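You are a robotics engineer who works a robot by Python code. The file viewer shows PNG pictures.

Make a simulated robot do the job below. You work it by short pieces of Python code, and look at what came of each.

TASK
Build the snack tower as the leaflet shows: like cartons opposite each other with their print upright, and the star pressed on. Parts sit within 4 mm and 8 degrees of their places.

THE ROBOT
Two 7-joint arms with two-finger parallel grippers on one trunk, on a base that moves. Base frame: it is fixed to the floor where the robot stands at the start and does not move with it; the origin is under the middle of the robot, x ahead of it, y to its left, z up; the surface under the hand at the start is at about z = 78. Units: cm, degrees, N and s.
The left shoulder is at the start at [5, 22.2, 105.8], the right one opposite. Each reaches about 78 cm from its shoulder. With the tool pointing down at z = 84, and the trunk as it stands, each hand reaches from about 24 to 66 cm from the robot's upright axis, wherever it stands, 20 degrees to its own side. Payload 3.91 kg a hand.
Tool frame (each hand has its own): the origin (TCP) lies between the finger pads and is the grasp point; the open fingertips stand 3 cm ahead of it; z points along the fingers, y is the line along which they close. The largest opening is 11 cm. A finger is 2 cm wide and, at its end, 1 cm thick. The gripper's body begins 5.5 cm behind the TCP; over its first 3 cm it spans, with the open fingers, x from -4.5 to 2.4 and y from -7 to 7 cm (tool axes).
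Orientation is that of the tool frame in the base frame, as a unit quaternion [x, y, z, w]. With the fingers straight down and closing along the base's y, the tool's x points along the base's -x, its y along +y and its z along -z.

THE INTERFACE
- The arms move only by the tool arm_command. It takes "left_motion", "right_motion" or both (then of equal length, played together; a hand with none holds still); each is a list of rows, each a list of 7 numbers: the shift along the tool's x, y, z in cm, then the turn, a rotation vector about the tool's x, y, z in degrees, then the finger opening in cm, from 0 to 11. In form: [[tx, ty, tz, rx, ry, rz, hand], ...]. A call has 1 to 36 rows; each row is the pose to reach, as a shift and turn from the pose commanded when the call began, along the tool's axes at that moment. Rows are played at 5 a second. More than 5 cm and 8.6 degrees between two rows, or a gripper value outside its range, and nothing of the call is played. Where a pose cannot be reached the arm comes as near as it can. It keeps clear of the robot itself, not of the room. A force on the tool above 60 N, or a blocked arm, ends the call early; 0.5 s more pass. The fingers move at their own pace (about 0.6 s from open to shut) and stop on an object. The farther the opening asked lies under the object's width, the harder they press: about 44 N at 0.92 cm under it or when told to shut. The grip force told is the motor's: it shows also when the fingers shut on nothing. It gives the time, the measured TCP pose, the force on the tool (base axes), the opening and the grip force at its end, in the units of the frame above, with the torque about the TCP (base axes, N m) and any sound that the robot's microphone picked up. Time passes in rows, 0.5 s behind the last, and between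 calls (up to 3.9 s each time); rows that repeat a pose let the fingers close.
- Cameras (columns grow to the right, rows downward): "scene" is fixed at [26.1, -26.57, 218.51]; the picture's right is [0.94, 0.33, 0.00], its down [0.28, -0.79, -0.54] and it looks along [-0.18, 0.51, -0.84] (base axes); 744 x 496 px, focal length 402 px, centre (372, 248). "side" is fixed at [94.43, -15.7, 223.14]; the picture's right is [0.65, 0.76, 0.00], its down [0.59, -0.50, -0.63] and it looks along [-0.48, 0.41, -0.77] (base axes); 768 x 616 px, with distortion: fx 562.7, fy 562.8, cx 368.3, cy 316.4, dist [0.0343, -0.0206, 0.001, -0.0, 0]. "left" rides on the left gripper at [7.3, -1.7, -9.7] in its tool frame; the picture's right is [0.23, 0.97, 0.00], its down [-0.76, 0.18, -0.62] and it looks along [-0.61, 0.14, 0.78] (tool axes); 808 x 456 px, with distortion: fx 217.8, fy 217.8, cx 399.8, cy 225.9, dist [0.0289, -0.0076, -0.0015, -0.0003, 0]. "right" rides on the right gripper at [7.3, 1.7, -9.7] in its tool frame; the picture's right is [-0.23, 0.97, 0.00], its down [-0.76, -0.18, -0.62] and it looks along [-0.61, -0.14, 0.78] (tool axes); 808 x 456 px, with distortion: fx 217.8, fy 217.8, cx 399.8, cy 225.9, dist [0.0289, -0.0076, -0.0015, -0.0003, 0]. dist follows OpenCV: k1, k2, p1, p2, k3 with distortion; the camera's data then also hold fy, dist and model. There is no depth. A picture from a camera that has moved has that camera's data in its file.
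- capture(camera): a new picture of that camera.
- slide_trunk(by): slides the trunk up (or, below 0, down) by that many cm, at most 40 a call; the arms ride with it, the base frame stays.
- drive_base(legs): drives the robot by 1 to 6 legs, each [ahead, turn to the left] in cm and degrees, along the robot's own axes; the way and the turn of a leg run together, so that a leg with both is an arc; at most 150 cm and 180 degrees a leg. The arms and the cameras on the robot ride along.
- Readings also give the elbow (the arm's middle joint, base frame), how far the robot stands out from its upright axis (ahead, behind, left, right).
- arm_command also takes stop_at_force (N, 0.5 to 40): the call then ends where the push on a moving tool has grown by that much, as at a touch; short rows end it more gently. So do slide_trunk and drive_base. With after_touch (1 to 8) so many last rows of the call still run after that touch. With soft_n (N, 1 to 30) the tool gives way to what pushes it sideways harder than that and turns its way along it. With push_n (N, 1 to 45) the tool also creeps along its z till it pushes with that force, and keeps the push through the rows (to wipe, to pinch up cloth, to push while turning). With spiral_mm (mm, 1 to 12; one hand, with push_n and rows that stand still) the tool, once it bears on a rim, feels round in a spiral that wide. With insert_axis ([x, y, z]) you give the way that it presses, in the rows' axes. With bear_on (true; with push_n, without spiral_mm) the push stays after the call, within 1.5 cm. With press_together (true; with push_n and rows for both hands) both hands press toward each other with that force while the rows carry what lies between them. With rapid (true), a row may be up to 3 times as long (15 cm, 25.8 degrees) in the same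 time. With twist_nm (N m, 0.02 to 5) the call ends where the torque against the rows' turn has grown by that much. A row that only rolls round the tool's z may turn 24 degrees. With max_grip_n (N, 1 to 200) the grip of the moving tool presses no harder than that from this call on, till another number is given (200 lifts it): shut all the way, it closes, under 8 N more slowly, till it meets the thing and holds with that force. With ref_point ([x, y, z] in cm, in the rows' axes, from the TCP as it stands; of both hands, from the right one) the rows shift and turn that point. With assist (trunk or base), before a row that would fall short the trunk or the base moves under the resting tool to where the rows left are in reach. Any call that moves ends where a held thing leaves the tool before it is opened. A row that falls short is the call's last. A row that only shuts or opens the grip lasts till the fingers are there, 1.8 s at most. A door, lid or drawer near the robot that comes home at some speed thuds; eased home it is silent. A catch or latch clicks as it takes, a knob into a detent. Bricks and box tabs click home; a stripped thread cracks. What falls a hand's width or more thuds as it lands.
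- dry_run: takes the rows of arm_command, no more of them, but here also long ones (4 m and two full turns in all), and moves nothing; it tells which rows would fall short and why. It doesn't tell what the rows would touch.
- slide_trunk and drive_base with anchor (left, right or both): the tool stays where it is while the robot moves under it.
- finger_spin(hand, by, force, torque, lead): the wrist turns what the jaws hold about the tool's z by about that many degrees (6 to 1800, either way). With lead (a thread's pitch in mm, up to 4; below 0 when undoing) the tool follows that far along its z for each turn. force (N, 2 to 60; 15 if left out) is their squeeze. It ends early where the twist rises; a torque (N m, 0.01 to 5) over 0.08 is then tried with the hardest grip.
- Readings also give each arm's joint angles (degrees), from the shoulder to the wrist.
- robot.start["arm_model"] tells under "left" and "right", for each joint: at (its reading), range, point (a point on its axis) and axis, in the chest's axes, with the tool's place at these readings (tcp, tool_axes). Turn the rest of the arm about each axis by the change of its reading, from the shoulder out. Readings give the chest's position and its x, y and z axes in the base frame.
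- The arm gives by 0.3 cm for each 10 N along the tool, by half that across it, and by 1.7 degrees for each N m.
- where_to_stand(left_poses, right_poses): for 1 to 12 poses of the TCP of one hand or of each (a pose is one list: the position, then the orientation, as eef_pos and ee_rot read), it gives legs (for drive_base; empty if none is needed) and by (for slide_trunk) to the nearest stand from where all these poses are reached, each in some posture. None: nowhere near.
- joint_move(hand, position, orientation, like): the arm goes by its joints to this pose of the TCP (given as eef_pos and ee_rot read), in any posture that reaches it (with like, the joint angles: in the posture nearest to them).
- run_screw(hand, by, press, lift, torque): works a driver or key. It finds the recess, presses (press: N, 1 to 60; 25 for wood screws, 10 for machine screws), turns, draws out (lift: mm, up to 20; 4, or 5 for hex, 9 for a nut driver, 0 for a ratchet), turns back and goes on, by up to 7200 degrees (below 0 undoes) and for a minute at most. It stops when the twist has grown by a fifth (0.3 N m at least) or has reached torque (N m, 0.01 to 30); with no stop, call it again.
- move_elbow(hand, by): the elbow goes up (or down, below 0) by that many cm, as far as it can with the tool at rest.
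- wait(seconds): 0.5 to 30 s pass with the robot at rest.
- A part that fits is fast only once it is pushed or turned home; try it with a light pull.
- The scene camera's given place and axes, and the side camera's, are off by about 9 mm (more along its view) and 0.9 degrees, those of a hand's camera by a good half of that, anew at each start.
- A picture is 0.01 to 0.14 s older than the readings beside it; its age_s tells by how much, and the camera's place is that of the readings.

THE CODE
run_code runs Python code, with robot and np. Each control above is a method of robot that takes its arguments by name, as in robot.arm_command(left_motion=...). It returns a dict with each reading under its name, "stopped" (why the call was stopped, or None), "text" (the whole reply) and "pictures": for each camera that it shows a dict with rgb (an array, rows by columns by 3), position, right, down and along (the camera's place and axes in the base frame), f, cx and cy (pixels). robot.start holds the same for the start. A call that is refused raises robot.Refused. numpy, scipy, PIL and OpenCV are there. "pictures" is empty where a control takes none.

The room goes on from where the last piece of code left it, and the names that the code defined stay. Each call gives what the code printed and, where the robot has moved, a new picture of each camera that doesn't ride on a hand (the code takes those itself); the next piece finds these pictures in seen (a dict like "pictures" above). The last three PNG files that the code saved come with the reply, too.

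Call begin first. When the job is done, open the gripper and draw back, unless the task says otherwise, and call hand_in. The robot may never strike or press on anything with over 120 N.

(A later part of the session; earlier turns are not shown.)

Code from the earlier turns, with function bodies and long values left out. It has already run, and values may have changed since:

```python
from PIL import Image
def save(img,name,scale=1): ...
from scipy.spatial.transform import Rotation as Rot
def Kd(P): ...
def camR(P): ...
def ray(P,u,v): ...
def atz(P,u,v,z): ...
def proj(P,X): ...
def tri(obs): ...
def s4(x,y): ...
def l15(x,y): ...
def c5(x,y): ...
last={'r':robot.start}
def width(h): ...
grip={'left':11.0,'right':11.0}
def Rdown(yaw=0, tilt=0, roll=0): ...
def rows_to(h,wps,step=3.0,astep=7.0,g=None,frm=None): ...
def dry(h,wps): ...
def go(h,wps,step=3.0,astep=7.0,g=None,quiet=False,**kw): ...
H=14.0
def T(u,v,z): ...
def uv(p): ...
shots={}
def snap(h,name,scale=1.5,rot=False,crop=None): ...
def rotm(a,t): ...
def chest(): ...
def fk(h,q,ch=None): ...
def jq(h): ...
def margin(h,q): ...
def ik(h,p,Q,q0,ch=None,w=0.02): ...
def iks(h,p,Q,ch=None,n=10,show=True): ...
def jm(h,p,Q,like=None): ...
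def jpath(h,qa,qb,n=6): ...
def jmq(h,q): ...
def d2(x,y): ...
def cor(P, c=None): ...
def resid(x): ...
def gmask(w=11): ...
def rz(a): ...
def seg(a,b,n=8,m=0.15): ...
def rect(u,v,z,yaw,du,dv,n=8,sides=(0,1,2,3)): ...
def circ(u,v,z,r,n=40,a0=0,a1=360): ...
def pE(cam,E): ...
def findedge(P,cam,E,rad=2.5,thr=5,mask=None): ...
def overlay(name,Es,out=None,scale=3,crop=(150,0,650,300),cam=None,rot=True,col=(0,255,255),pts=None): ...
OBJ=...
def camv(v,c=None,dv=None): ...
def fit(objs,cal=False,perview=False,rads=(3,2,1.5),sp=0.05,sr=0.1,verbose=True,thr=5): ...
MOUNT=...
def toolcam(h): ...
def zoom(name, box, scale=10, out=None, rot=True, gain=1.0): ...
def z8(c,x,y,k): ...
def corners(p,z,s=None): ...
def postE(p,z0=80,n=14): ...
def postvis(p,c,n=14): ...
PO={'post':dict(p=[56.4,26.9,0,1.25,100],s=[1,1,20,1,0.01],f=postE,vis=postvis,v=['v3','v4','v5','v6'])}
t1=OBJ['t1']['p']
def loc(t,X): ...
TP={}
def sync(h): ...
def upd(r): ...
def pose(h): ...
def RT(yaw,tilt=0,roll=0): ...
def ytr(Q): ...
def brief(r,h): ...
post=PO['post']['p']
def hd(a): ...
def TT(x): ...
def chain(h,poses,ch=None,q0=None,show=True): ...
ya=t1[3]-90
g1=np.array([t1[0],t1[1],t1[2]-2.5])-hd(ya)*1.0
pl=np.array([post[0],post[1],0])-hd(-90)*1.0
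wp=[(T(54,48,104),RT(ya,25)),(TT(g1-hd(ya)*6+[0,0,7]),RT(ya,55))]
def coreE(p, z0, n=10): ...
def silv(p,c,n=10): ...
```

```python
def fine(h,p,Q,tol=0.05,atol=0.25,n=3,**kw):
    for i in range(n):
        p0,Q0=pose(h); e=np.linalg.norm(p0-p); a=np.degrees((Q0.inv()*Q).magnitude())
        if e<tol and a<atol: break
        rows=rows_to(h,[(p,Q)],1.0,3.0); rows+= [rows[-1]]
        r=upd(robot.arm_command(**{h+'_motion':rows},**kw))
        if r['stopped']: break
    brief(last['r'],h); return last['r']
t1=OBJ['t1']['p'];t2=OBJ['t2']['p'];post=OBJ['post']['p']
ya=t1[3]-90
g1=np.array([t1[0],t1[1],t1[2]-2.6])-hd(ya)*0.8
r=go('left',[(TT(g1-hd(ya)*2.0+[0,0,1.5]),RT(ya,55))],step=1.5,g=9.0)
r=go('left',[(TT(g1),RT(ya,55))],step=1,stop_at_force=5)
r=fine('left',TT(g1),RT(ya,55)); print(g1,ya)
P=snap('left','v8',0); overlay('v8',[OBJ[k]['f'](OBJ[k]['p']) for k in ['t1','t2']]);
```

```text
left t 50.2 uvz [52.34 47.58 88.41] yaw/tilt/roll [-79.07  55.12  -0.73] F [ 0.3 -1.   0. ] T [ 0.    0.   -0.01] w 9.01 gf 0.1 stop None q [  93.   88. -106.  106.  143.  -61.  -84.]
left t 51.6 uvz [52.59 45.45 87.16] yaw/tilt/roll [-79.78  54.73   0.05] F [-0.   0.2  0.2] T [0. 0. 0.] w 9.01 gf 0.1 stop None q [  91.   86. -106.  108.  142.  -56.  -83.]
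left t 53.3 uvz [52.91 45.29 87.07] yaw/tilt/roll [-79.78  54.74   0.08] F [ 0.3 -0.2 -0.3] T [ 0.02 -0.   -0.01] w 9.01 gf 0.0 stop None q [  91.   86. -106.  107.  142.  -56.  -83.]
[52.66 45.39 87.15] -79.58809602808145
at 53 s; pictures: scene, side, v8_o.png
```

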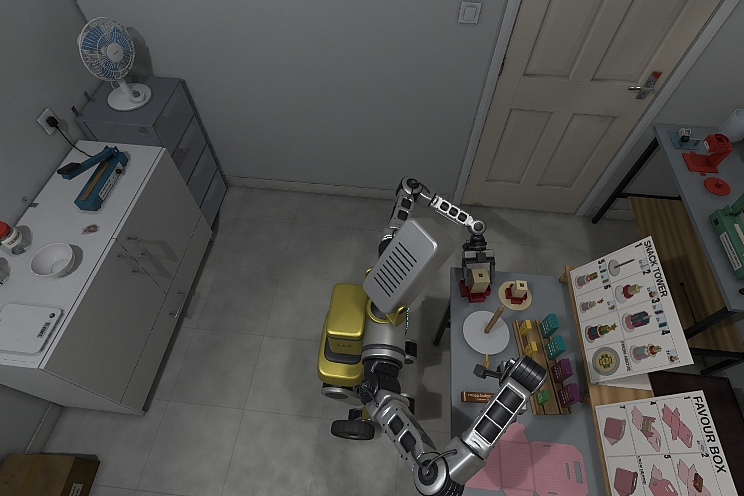

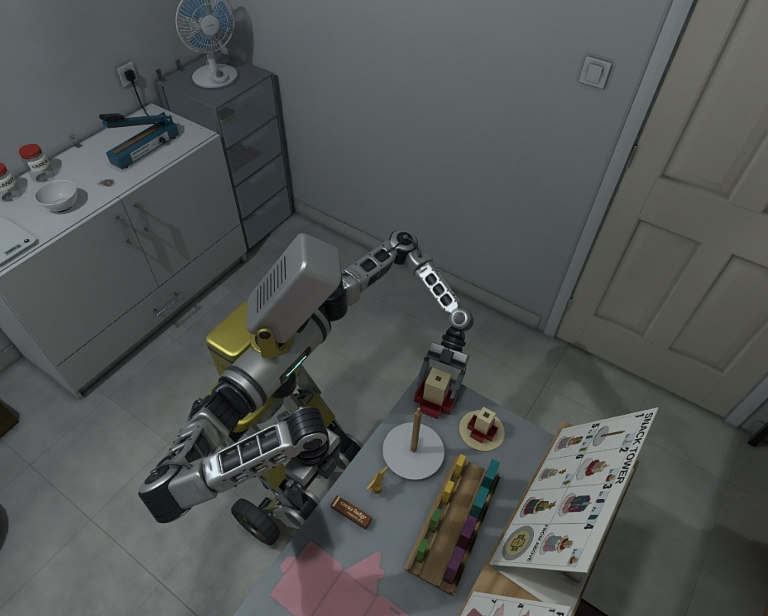

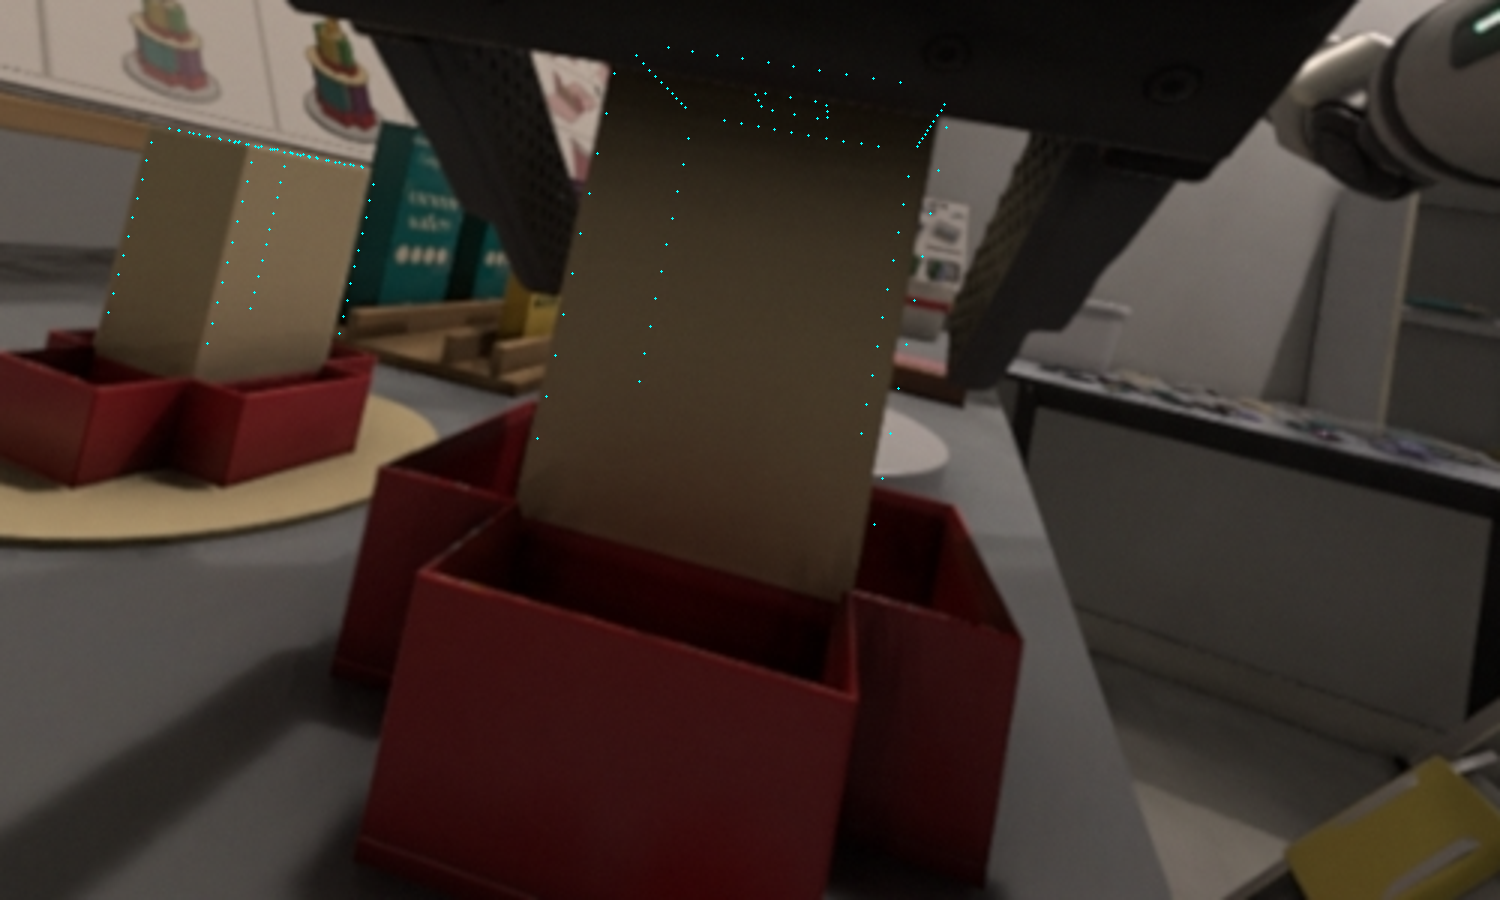

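```python
def three(h):
    r=last['r']; a=pose(h); b=(np.array(r[h+'_eef_pos']),Rot.from_quat(r[h+'_ee_rot'])); c=fk(h,jq(h)); c=(c[0],Rot.from_matrix(c[1]))
    for n,x in(('cam',a),('eef',b),('fk',c)): print(n,uv(x[0]),ytr(x[1]))
    print('chest',uv(r['chest position']))
three('left')
import copy
O={k:dict(OBJ[k],v=['v8'],s=[1e-3]*len(OBJ[k]['p'])) for k in['t1','t2','disc2']}
O['t1']['vis']=lambda p,c:np.r_[np.zeros(52,bool),silv(p,c)]
fit(O,perview=True,sp=0.2,sr=0.2,rads=(6,3,2))
def tcp_from(v):
    P=camv(v); tc=toolcam(shots[v]['h']); Rt=Rot.from_matrix(camR(P)@camR(tc).T); return P['position']-Rt.apply(tc['position']),Rt
x=tcp_from('v8');print('img',uv(x[0]),ytr(x[1]))
for i in range(3):
    r=upd(robot.wait(seconds=0.5)); three('left')
```

```text
cam [52.91 45.29 87.07] [-79.78  54.74   0.08]
eef [52.88 45.34 86.92] [-79.76  54.69   0.06]
fk [52.84 45.26 87.08] [-79.82  54.73   0.04]
chest [ 14.6   17.32 105.81]
t1 [52.81 44.61 89.75 10.41  5.82  1.5 ] +- [0. 0. 0. 0. 0. 0.] {'v8': (15, 0.24)}
t2 [68.74 43.88 86.75  1.6   3.83  1.47] +- [0. 0. 0. 0. 0. 0.] {'v8': (43, 0.42)}
disc2 [68.77 43.89 78.22  6.4 ] +- [0. 0. 0. 0.] {'v8': (27, 0.11)}
v8 [-0.11  0.03 -0.04  0.   -0.16 -0.1 ]
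img [52.76 45.29 87.12] [-79.82  54.79  -0.07]
cam [52.91 45.28 87.06] [-79.74  54.75   0.05]
eef [52.88 45.33 86.91] [-79.76  54.69   0.06]
fk [52.84 45.25 87.08] [-79.82  54.73   0.04]
chest [ 14.6   17.31 105.81]
cam [52.9  45.29 87.06] [-79.73  54.75   0.05]
eef [52.88 45.34 86.91] [-79.76  54.69   0.06]
fk [52.86 45.31 87.08] [-79.72  54.74   0.14]
chest [ 14.6   17.31 105.81]
cam [52.9  45.29 87.07] [-79.73  54.75   0.06]
eef [52.88 45.34 86.91] [-79.76  54.69   0.06]
fk [52.86 45.31 87.08] [-79.72  54.74   0.14]
chest [ 14.6   17.31 105.81]
at 55 s; pictures: scene, side
```

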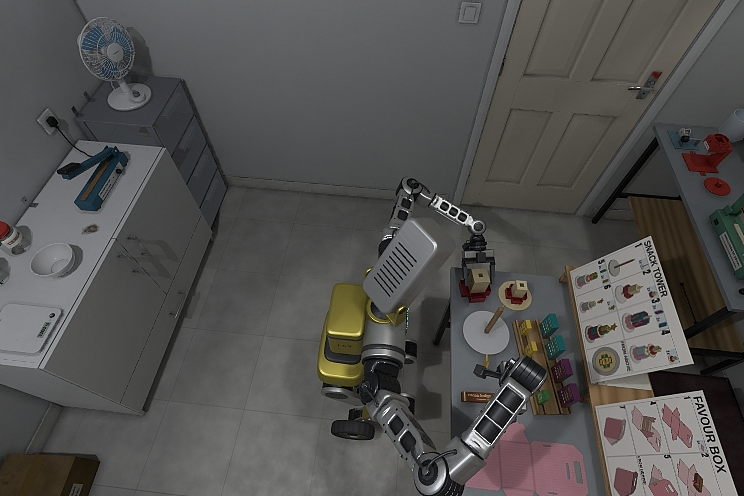

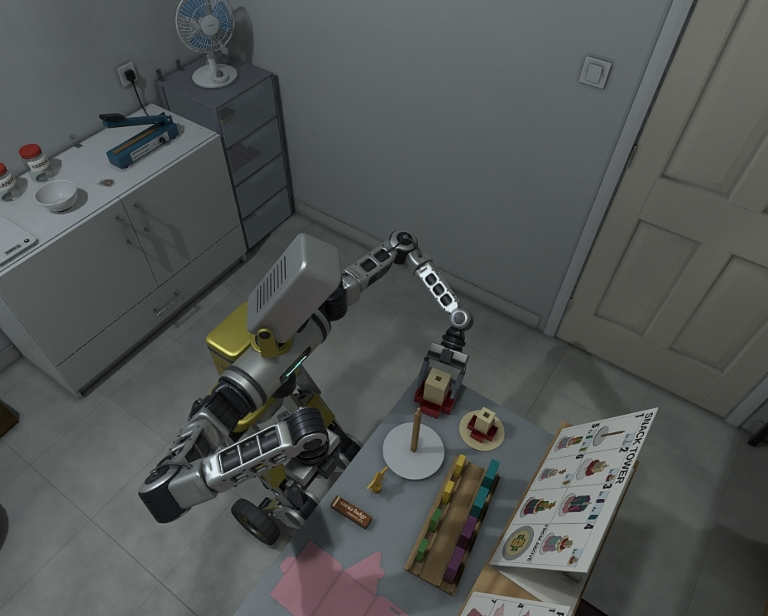

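```python
def sync(h):
    P=robot.capture(camera=h)['pictures'][h]; t,Q=MOUNT[h]; r=last['r']
    Rt=Rot.from_matrix(camR(P))*Q.inv(); a=np.array(P['position'])-Rt.apply(t)
    c=fk(h,jq(h))
    TP[h]=((a+np.array(r[h+'_eef_pos'])+c[0])/3,Rot.concatenate([Rt,Rot.from_quat(r[h+'_ee_rot']),Rot.from_matrix(c[1])]).mean()); return P
TP.clear()
def setg(h,g,n=4,**kw):
    grip[h]=g; r=upd(robot.arm_command(**{h+'_motion':[[0,0,0,0,0,0,g]]*n},**kw)); brief(r,h); return r
def rel(h,d,step=1.0,hold=0,**kw):
    p,Q=pose(h); rows=rows_to(h,[(p+TT(d),Q)],step); rows+=[rows[-1]]*hold
    r=upd(robot.arm_command(**{h+'_motion':rows},**kw)); brief(r,h); return r
r=setg('left',6.6,2)
r=setg('left',0,7,max_grip_n=22)
G1=pose('left')
P=snap('left','v9',0)
r=rel('left',[0,0,3],hold=3)
P=snap('left','v10',0)
save(np.hstack([overlay('v9',[OBJ[k]['f'](OBJ[k]['p']) for k in ['t1','t2']],out=False,scale=2,crop=(200,0,650,300)),overlay('v10',[],out=False,scale=2,crop=(200,0,650,300))]),'ov.png')
```

```text
left t 55.6 uvz [52.87 45.31 87.02] yaw/tilt/roll [-79.74  54.72   0.05] F [-0.1 -1.  -0.6] T [ 0.   -0.02 -0.01] w 6.61 gf 0.0 stop None q [  91.   86. -106.  107.  142.  -56.  -83.]
left t 57.6 uvz [52.87 45.31 87.02] yaw/tilt/roll [-79.67  54.72  -0.01] F [ 0.3 -1.   0.3] T [ 0.04  0.03 -0.03] w 5.77 gf 23.9 stop None q [  91.   86. -106.  107.  142.  -56.  -83.]
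left t 58.9 uvz [52.79 45.34 90.06] yaw/tilt/roll [-79.78  54.73   0.07] F [-0.2 -0.3 -0.8] T [ 0.02 -0.   -0.01] w 5.77 gf 24.2 stop None q [  94.   87. -103.  109.  141.  -59.  -78.]
at 59 s; pictures: scene, side, ov.png
```

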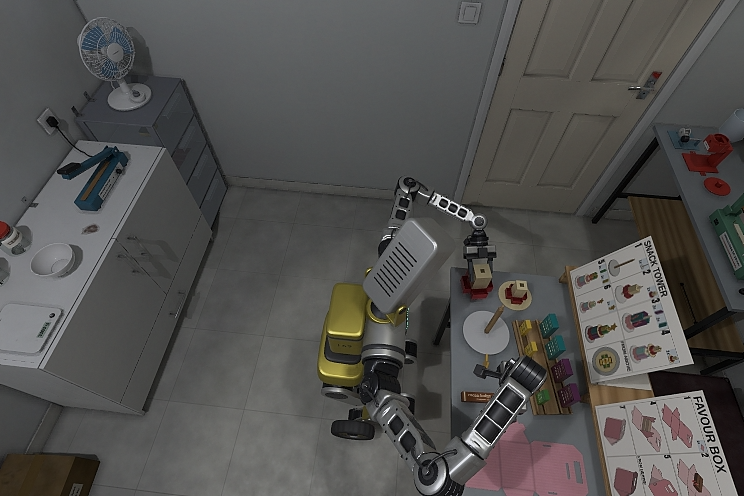

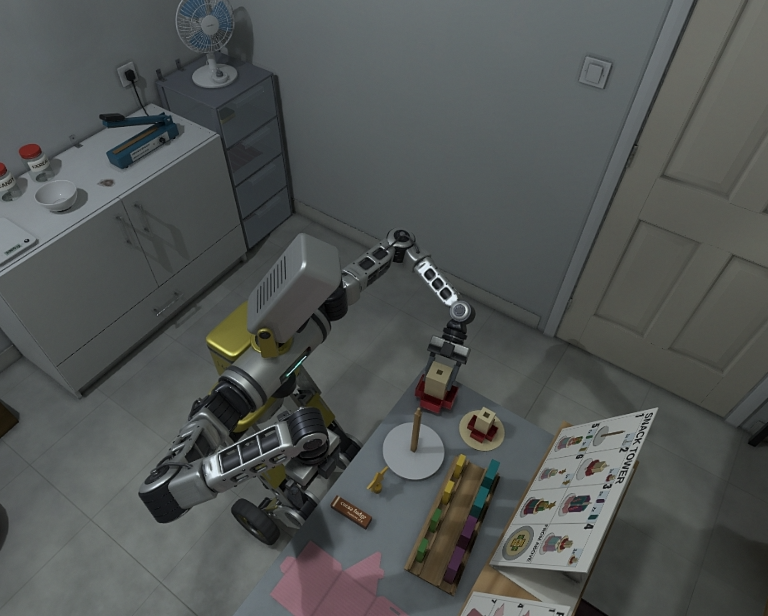

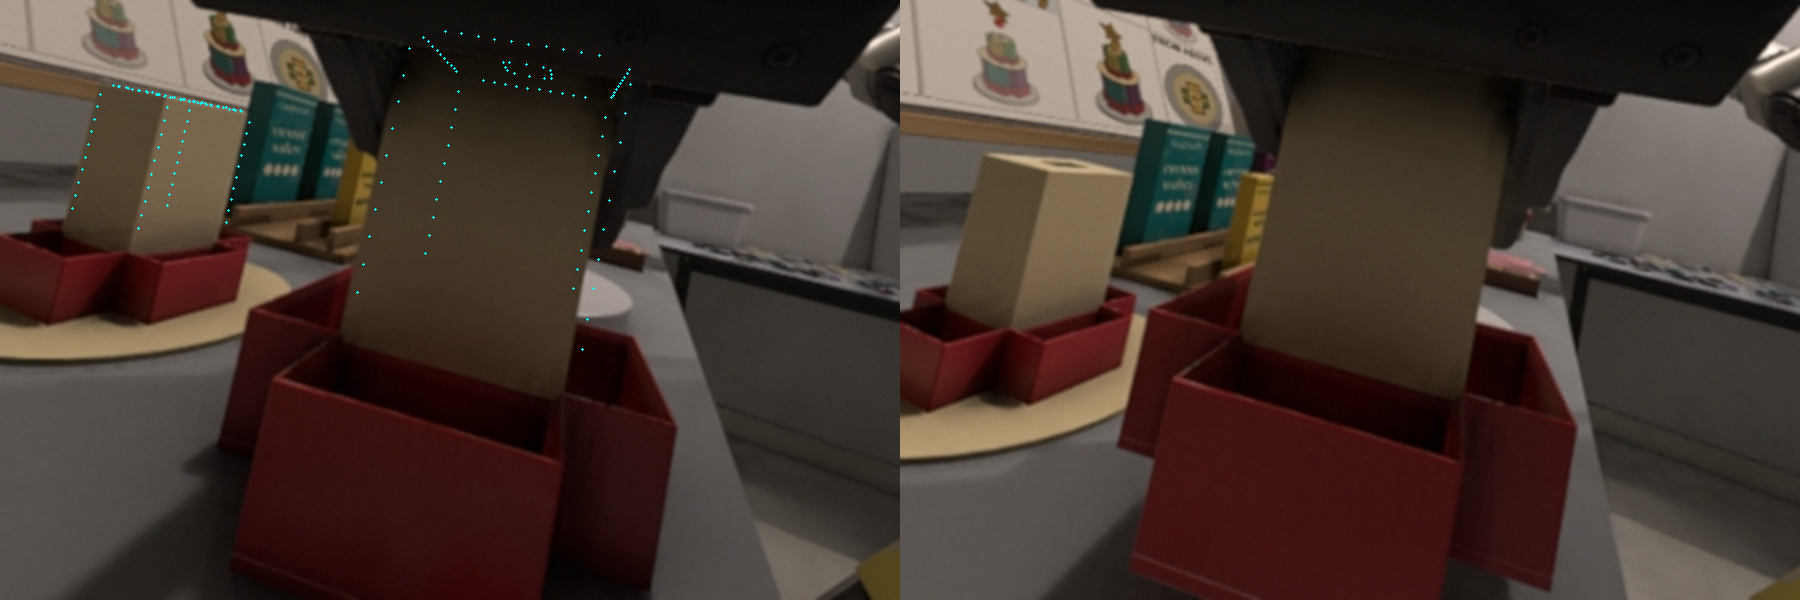

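```python
off1=float((np.array([t1[0],t1[1],0])-np.array([52.82,45.30,0]))@hd(ya)); print(off1)
yp=post[2]*0.7-90
pl=np.array([post[0],post[1],0])-hd(yp)*off1
p0=uv(pose('left')[0])
wp=[(T(p0[0]+1,p0[1]-1,113),RT(ya,54.73)),(TT(pl+[0,0,113]),RT(yp,54.73))]
dry('left',wp)
r=go('left',wp,step=2)
r=go('left',[(TT(pl+[0,0,111.6]),RT(yp,54.73))],step=0.5,stop_at_force=3); print(pl,yp); three('left')
P=snap('left','v11',0); overlay('v11',[OBJ[k]['f'](OBJ[k]['p']) for k in ['post','base','y1','te1']]);
```

```text
0.6806703844290343
every row is in reach
left t 63.6 uvz [ 56.49  27.62 113.21] yaw/tilt/roll [-90.34  54.93   0.17] F [-0.  -0.2 -0.5] T [-0.01  0.02  0.  ] w 5.77 gf 23.8 stop None q [113.  53. -85.  98. 143. -68. -42.]
left t 64.9 uvz [ 56.39  27.6  111.54] yaw/tilt/roll [-90.86  54.93   0.24] F [ 1.  -0.  -0.9] T [-0.03 -0.   -0.03] w 5.77 gf 23.9 stop None q [110.  54. -85. 100. 142. -66. -43.]
[56.46 27.57  0.  ] -90.38012725818369
cam [ 56.39  27.6  111.54] [-90.86  54.93   0.24]
eef [ 56.38  27.57 111.56] [-90.77  54.97   0.26]
fk [ 56.44  27.54 111.53] [-91.02  54.93   0.39]
chest [ 14.67  17.29 105.86]
at 65 s; pictures: scene, side, v11_o.png
```

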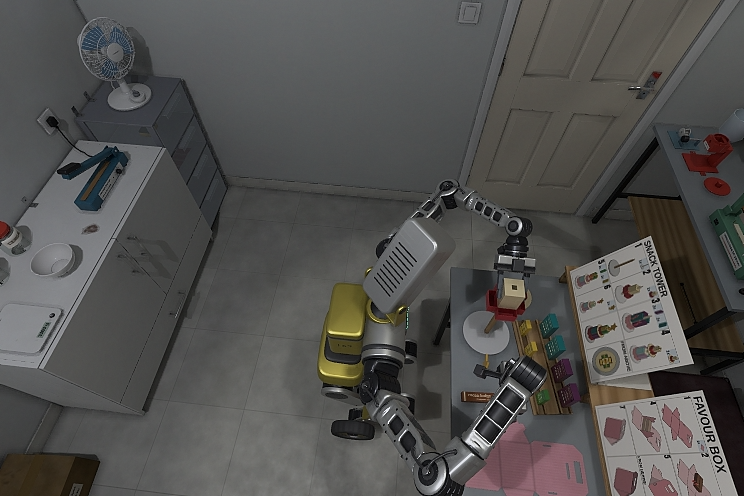

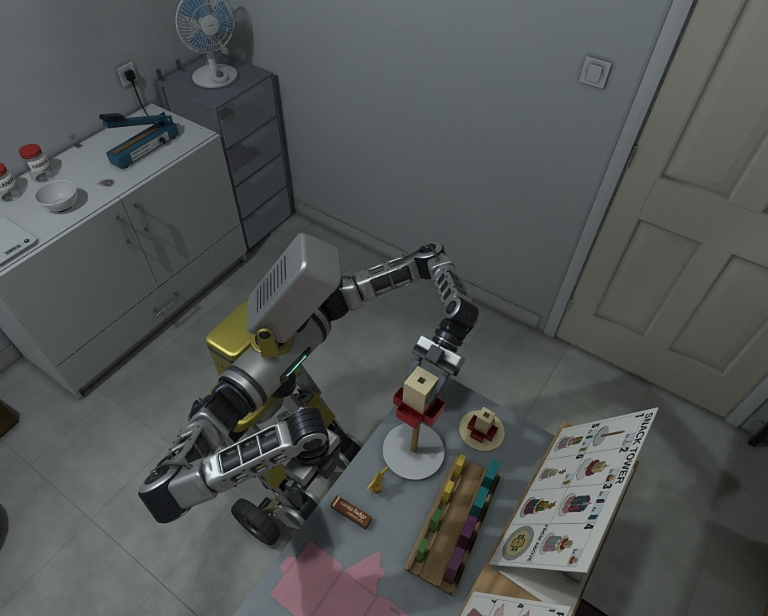

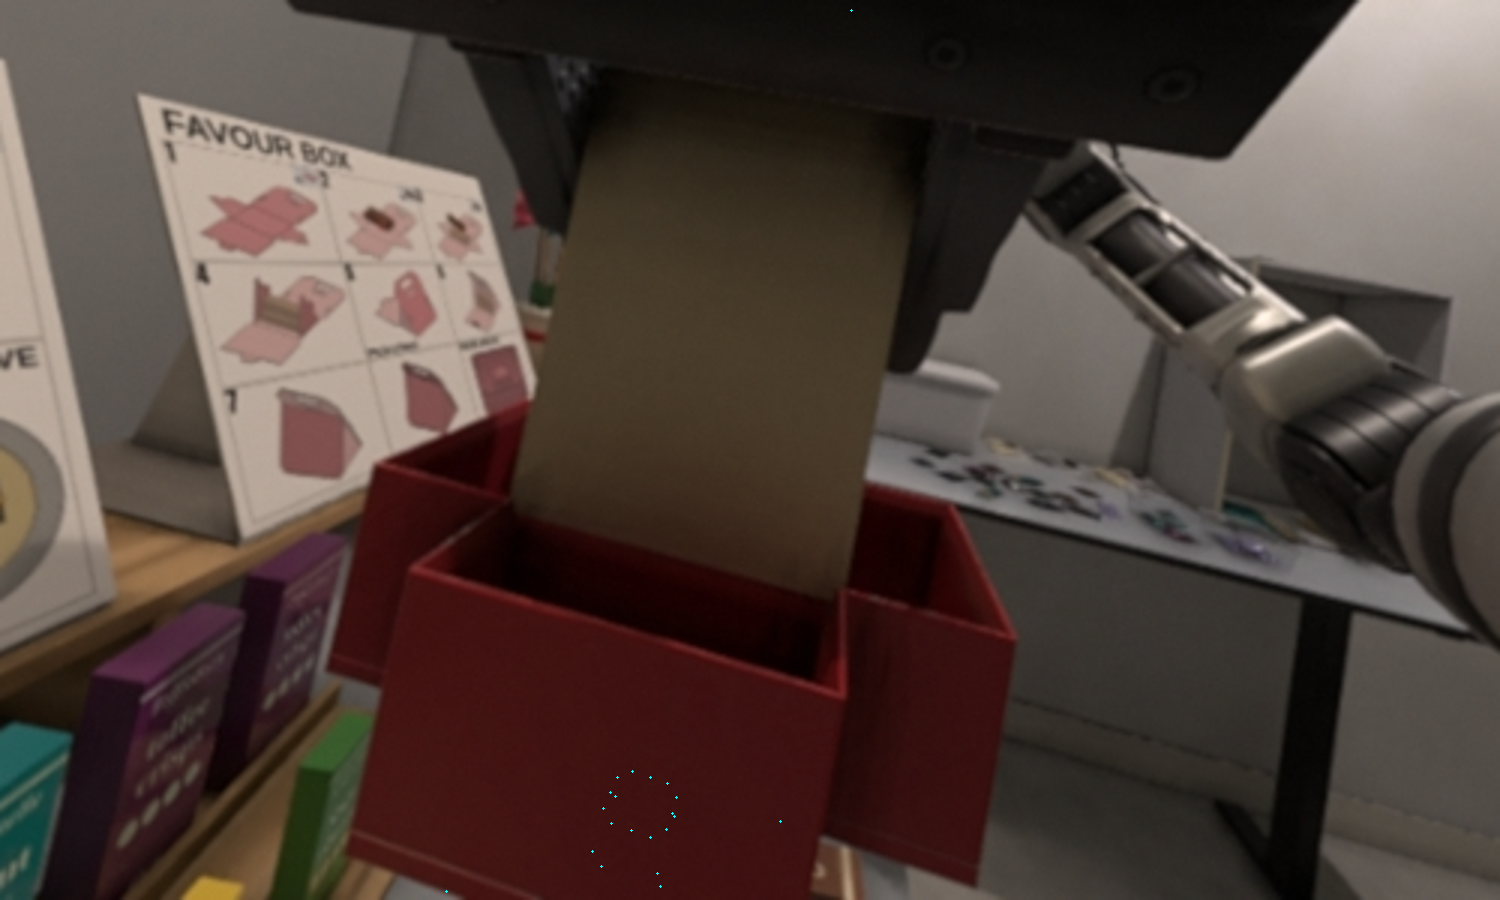

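```python
r=go('left',[(TT(pl+[0,0,107]),RT(yp,54.73))],step=0.25,stop_at_force=3)
def fixed(scale=4):
    a=robot.capture(camera='side')['pictures']['side'];b=robot.capture(camera='scene')['pictures']['scene']
    A=np.array(Image.fromarray(a['rgb'][340:520,350:530]).resize((180*scale,180*scale),Image.BICUBIC)); B=np.array(Image.fromarray(b['rgb'][260:380,445:565]).resize((180*scale,180*scale),Image.BICUBIC))
    save((255*(np.hstack([A,B])/255)**0.8),'fx.png')
fixed()
```

```text
left t 69.0 uvz [ 56.69  27.59 106.94] yaw/tilt/roll [-89.87  54.68  -0.62] F [0.2 0.5 0.1] T [-0.01  0.    0.01] w 5.77 gf 24.0 stop None q [107.  55. -89. 103. 141. -62. -46.]
at 69 s; pictures: scene, side, fx.png
```

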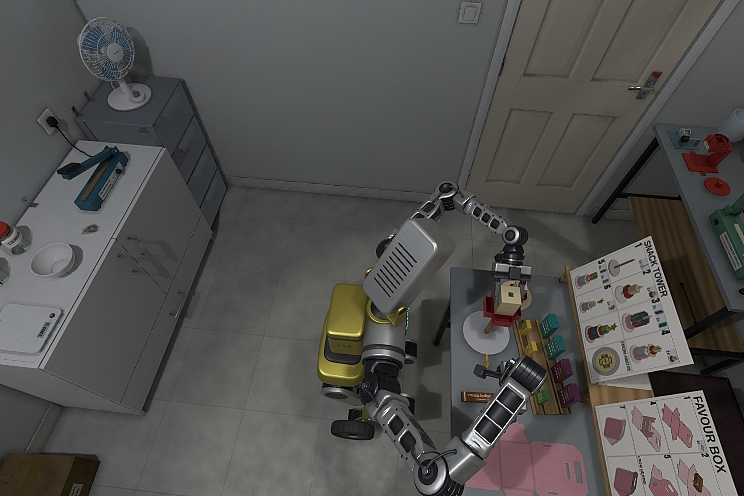

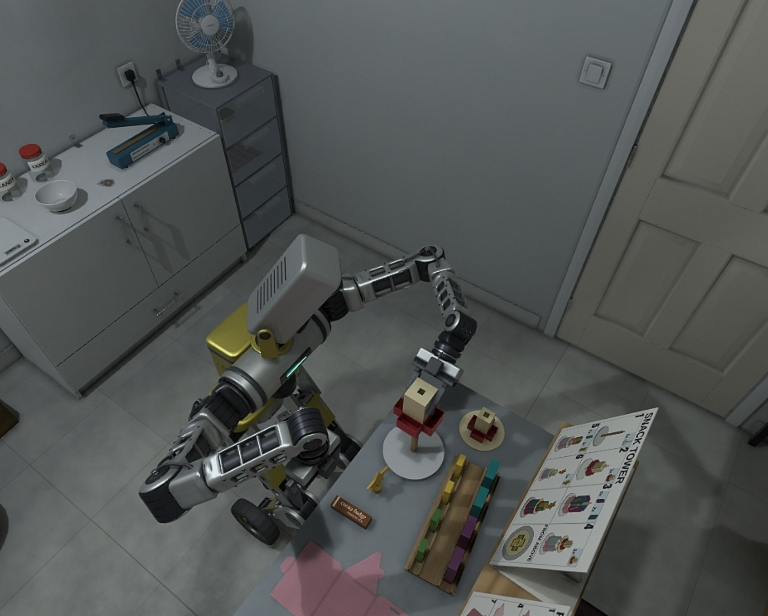

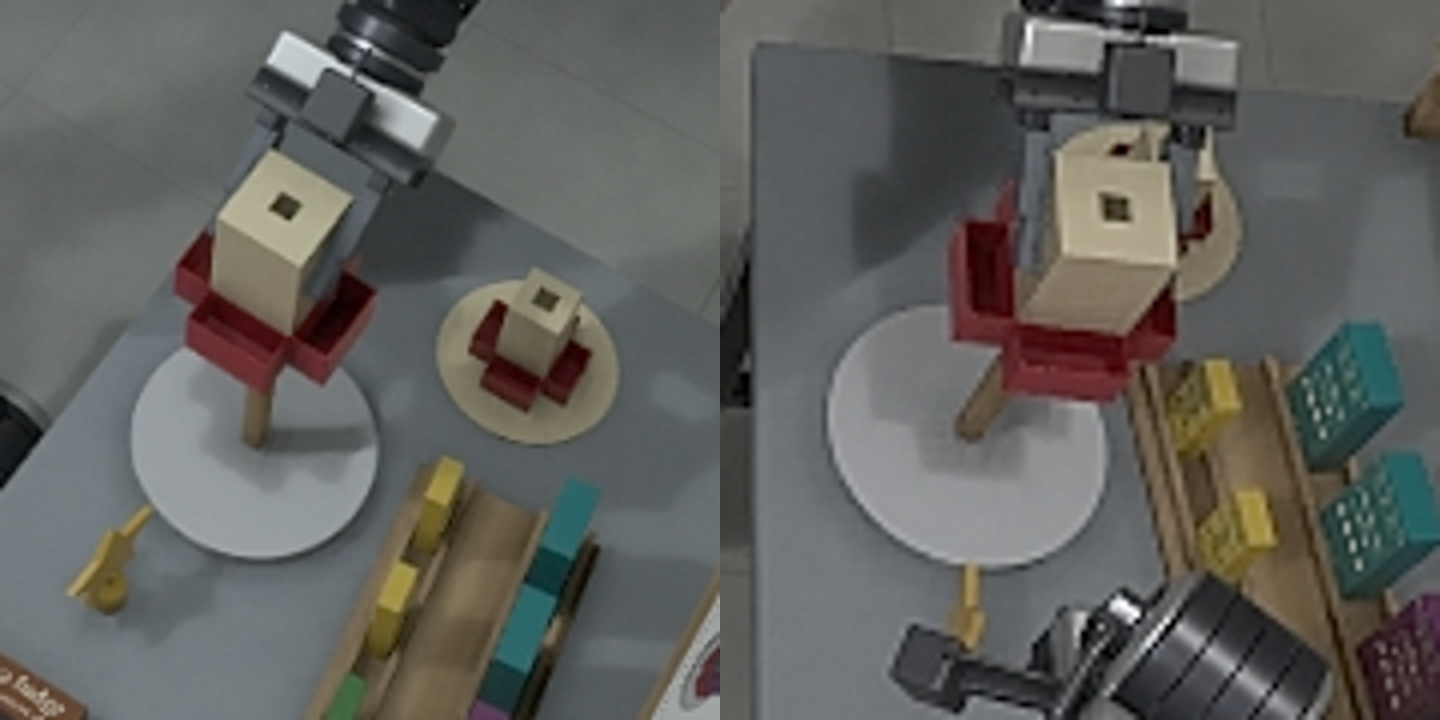

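```python
CMD={}
def blend(a,b,k): return (a[0]+(b[0]-a[0])*k,a[1]*Rot.from_rotvec((a[1].inv()*b[1]).as_rotvec()*k))
def go(h,wps,step=3.0,astep=7.0,g=None,quiet=False,hold=0,k=0.4,**kw):
    if g is not None: grip[h]=g
    frm=CMD.get(h) or pose(h)
    rows=rows_to(h,wps,step,astep,frm=frm); rows+=[rows[-1]]*hold
    assert len(rows)<=36,len(rows)
    r=upd(robot.arm_command(**{h+'_motion':rows},**kw))
    tg=(np.array(wps[-1][0],float),wps[-1][1]); m=pose(h)
    bad=r['stopped'] or 'out of reach' in r['text'] or np.linalg.norm(m[0]-tg[0])>1 or 'push_n' in kw or 'soft_n' in kw
    CMD[h]=m if bad else blend(tg,m,k)
    if not quiet or bad: brief(r,h)
    return r
def rel(h,d,**kw):
    p,Q=CMD.get(h) or pose(h); return go(h,[(p+TT(d),Q)],**kw)
CMD['left']=blend((TT(pl+[0,0,107]),RT(yp,54.73)),pose('left'),0.6)
for z in(102,96,90):
    r=go('left',[(TT(pl+[0,0,z]),RT(yp,54.73))],step=0.4,stop_at_force=4,hold=2)
    if r['stopped']: break
fixed()
```

```text
left t 72.3 uvz [ 56.48  27.52 102.34] yaw/tilt/roll [-90.22  54.63  -0.04] F [ 0.7  0.3 -1.1] T [-0.01 -0.07 -0.01] w 5.77 gf 23.9 stop stopped in row 14 (left hand): the force on the tool changed by as much as was asked; the commanded pose now lies on the row's line, as far along as the tool got q [102.  57. -91. 107. 138. -57. -50.]
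    ["stopped in row 14 (left hand): the force on the tool changed by as much as was asked; the commanded pose now lies on the row's line, as far along as the tool got"]
at 72 s; pictures: scene, side, fx.png
```

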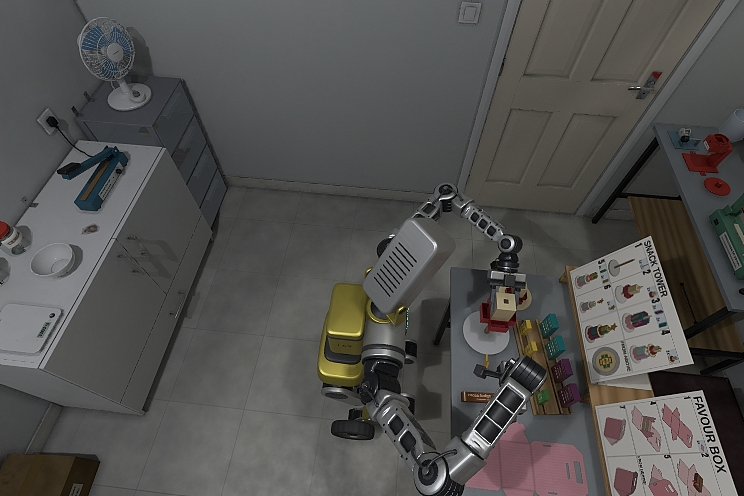

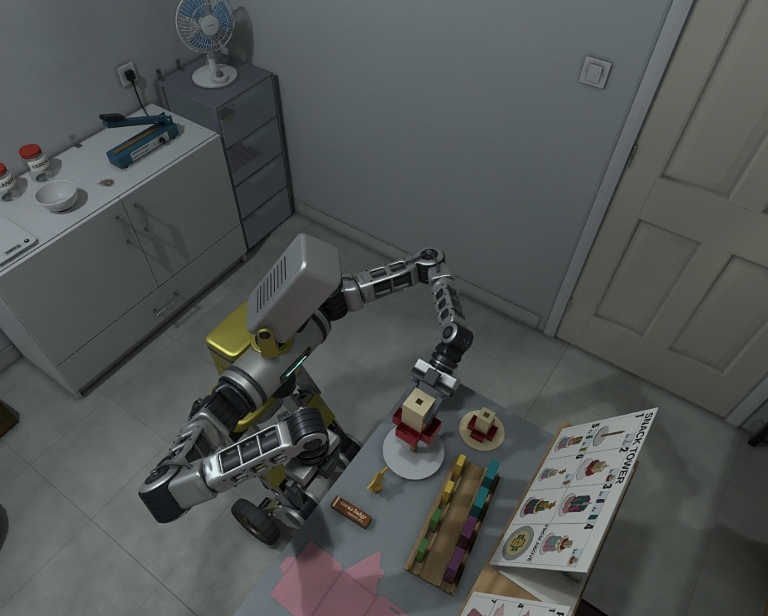

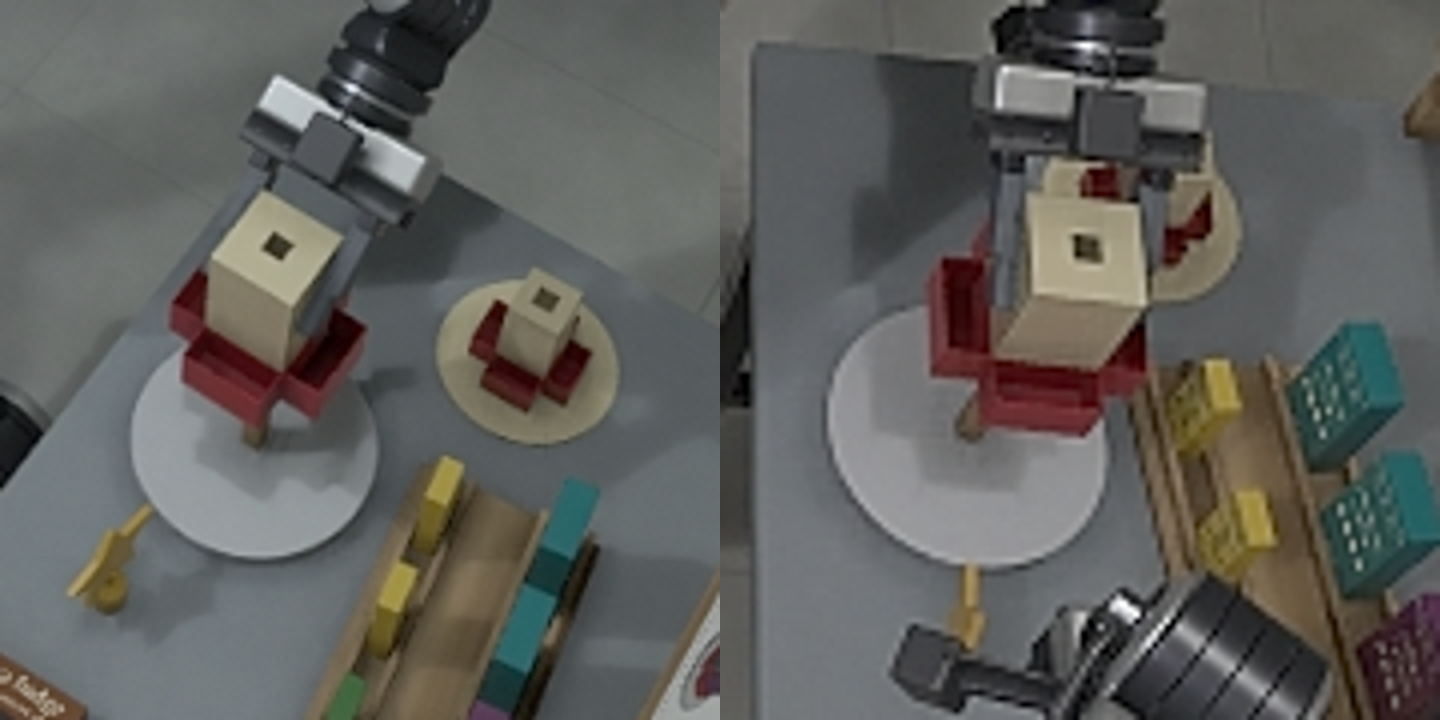

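```python
P=snap('left','v12',0)
r=upd(robot.wait(seconds=1.0)); brief(r,'left')
r=go('left',[(TT(pl+[0,0,100]),RT(yp,54.73))],step=0.15,stop_at_force=4,hold=3)
P=snap('left','v13',0)
save(np.hstack([overlay(v,[],out=False,scale=1.8,crop=(270,0,570,300)) for v in['v11','v12','v13']]),'ov.png')
```

```text
left t 73.3 uvz [ 56.48  27.53 102.35] yaw/tilt/roll [-90.06  54.63  -0.28] F [-0.3  0.4 -0.6] T [-0.01  0.02  0.02] w 5.77 gf 23.7 stop None q [102.  57. -91. 107. 138. -57. -50.]
left t 77.2 uvz [ 56.56  27.55 100.01] yaw/tilt/roll [-90.11  54.67  -0.2 ] F [0.3 0.8 1. ] T [ 0.01 -0.    0.  ] w 5.77 gf 23.7 stop None q [ 99.  58. -91. 108. 137. -55. -52.]
at 77 s; pictures: scene, side, ov.png
```

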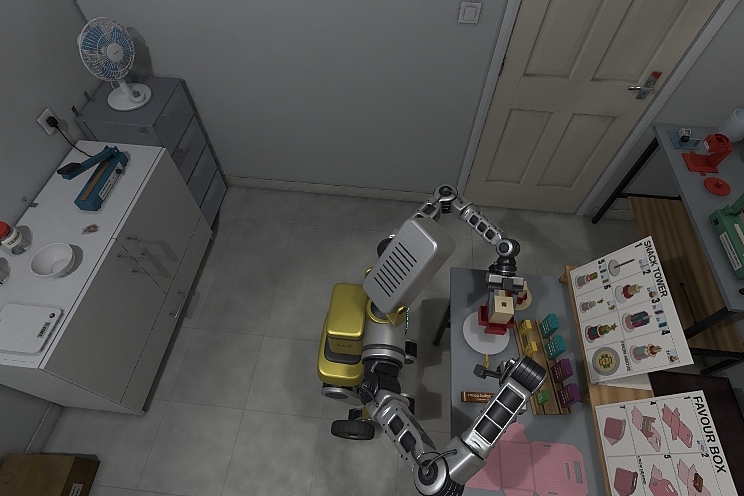

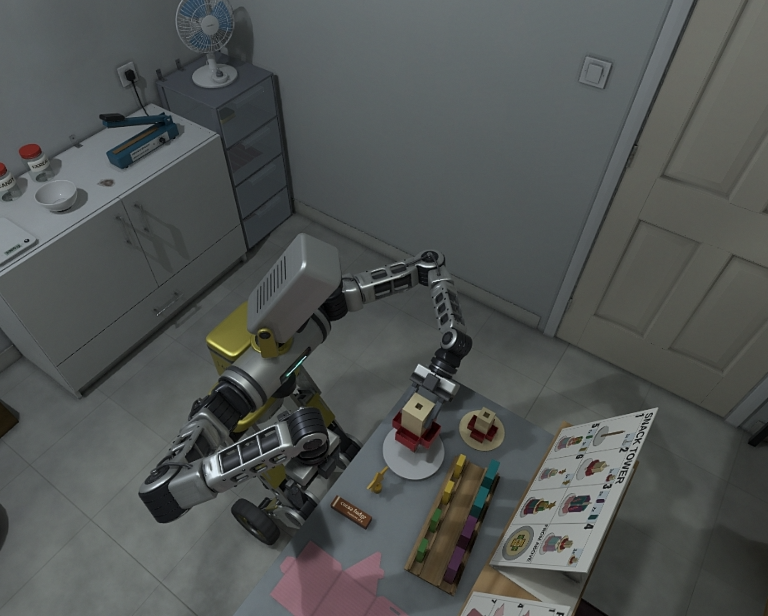

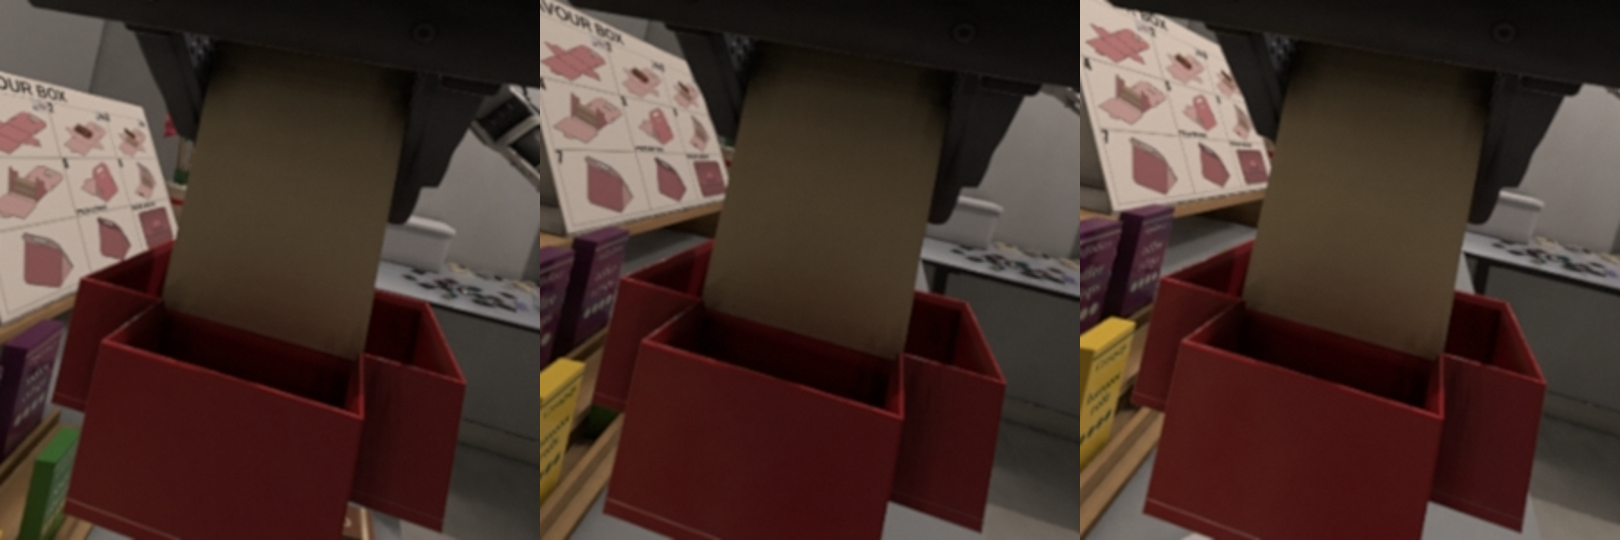

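```python
pl2=pl+[0,0.05,0]
for z in(96,92,89.2):
    r=go('left',[(TT(pl2+[0,0,z]),RT(yp,54.73))],step=0.2,stop_at_force=6,hold=3)
    if r['stopped']: break
fixed()
```

```text
left t 82.2 uvz [56.53 27.64 96.05] yaw/tilt/roll [-90.04  54.76  -0.17] F [3.6 0.3 0.1] T [ 0.01 -0.08  0.07] w 5.77 gf 24.3 stop None q [ 93.  58. -93. 109. 134. -51. -56.]
left t 87.2 uvz [56.53 27.66 92.11] yaw/tilt/roll [-90.34  54.82   0.08] F [ 5.9 -4.4  1.9] T [0.09 0.11 0.06] w 5.77 gf 24.0 stop None q [ 88.  58. -93. 109. 132. -48. -60.]
left t 91.0 uvz [56.58 27.64 89.36] yaw/tilt/roll [-90.36  54.87   0.09] F [4.4 0.8 1.3] T [-0.04  0.02  0.09] w 5.77 gf 24.0 stop None q [ 84.  58. -94. 108. 131. -46. -63.]
at 91 s; pictures: scene, side, fx.png
```

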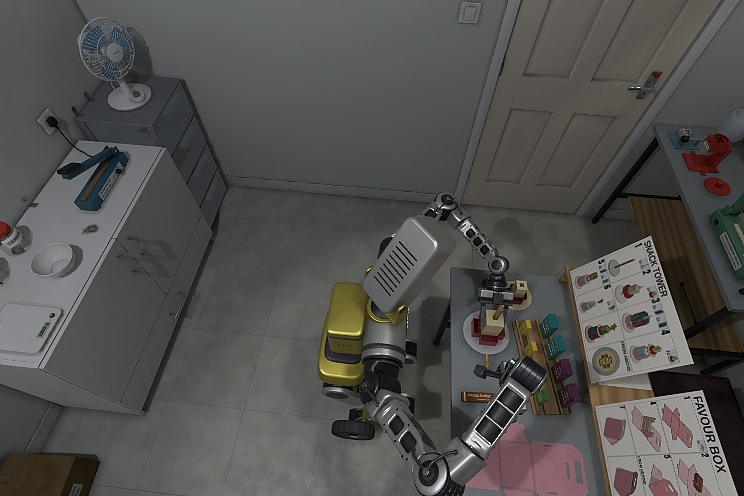

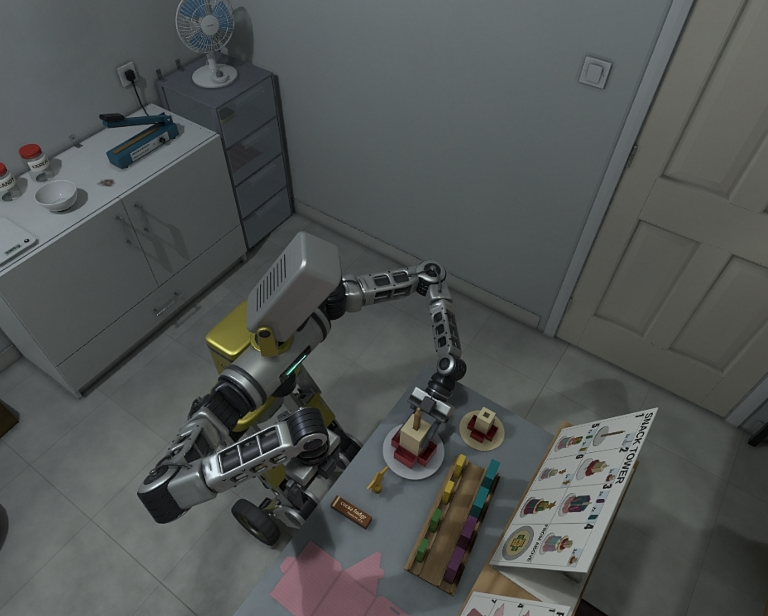

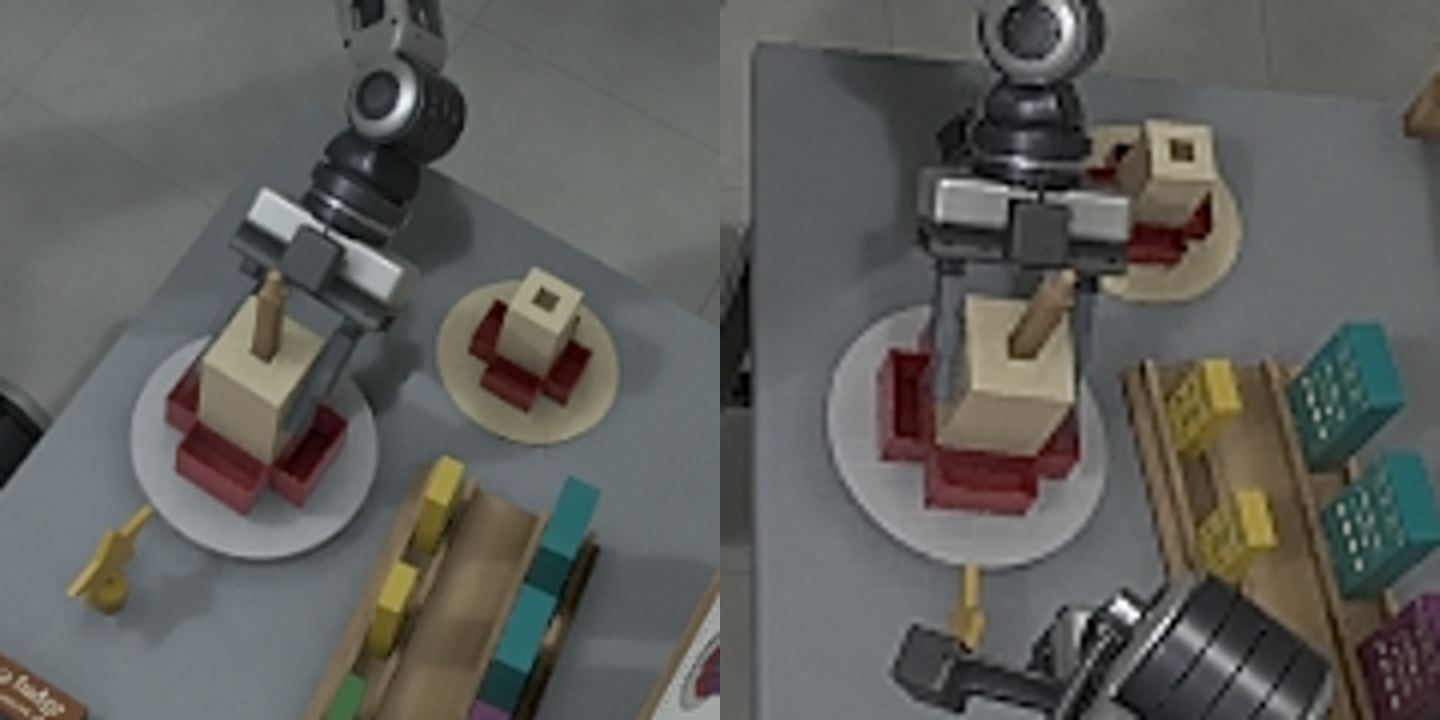

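```python
pl2=pl+[0.17,0.05,0]
r=go('left',[(TT(pl2+[0,0,89.1]),RT(yp,54.73))],step=0.1,hold=3)
r=go('left',[(TT(pl2+[0,0,88.1]),RT(yp,54.73))],step=0.08,stop_at_force=6,hold=3)
P=snap('left','v14',0); overlay('v14',[OBJ[k]['f'](OBJ[k]['p']) for k in ['post','base','y1','te1']]);
```

```text
left t 92.3 uvz [56.43 27.62 89.02] yaw/tilt/roll [-90.45  54.67  -0.14] F [ 0.8  0.5 -1. ] T [ 0.01 -0.01  0.01] w 5.77 gf 24.3 stop None q [ 83.  57. -94. 107. 132. -46. -64.]
left t 95.0 uvz [56.52 27.63 88.67] yaw/tilt/roll [-90.58  54.65  -0.  ] F [ 0.6 -0.1  0.5] T [ 0.05 -0.    0.  ] w 5.77 gf 23.7 stop stopped in row 11 (left hand): the force on the tool changed by as much as was asked; the commanded pose now lies on the row's line, as far along as the tool got q [ 83.  57. -94. 107. 131. -46. -64.]
    ["stopped in row 11 (left hand): the force on the tool changed by as much as was asked; the commanded pose now lies on the row's line, as far along as the tool got"]
at 95 s; pictures: scene, side, v14_o.png
```

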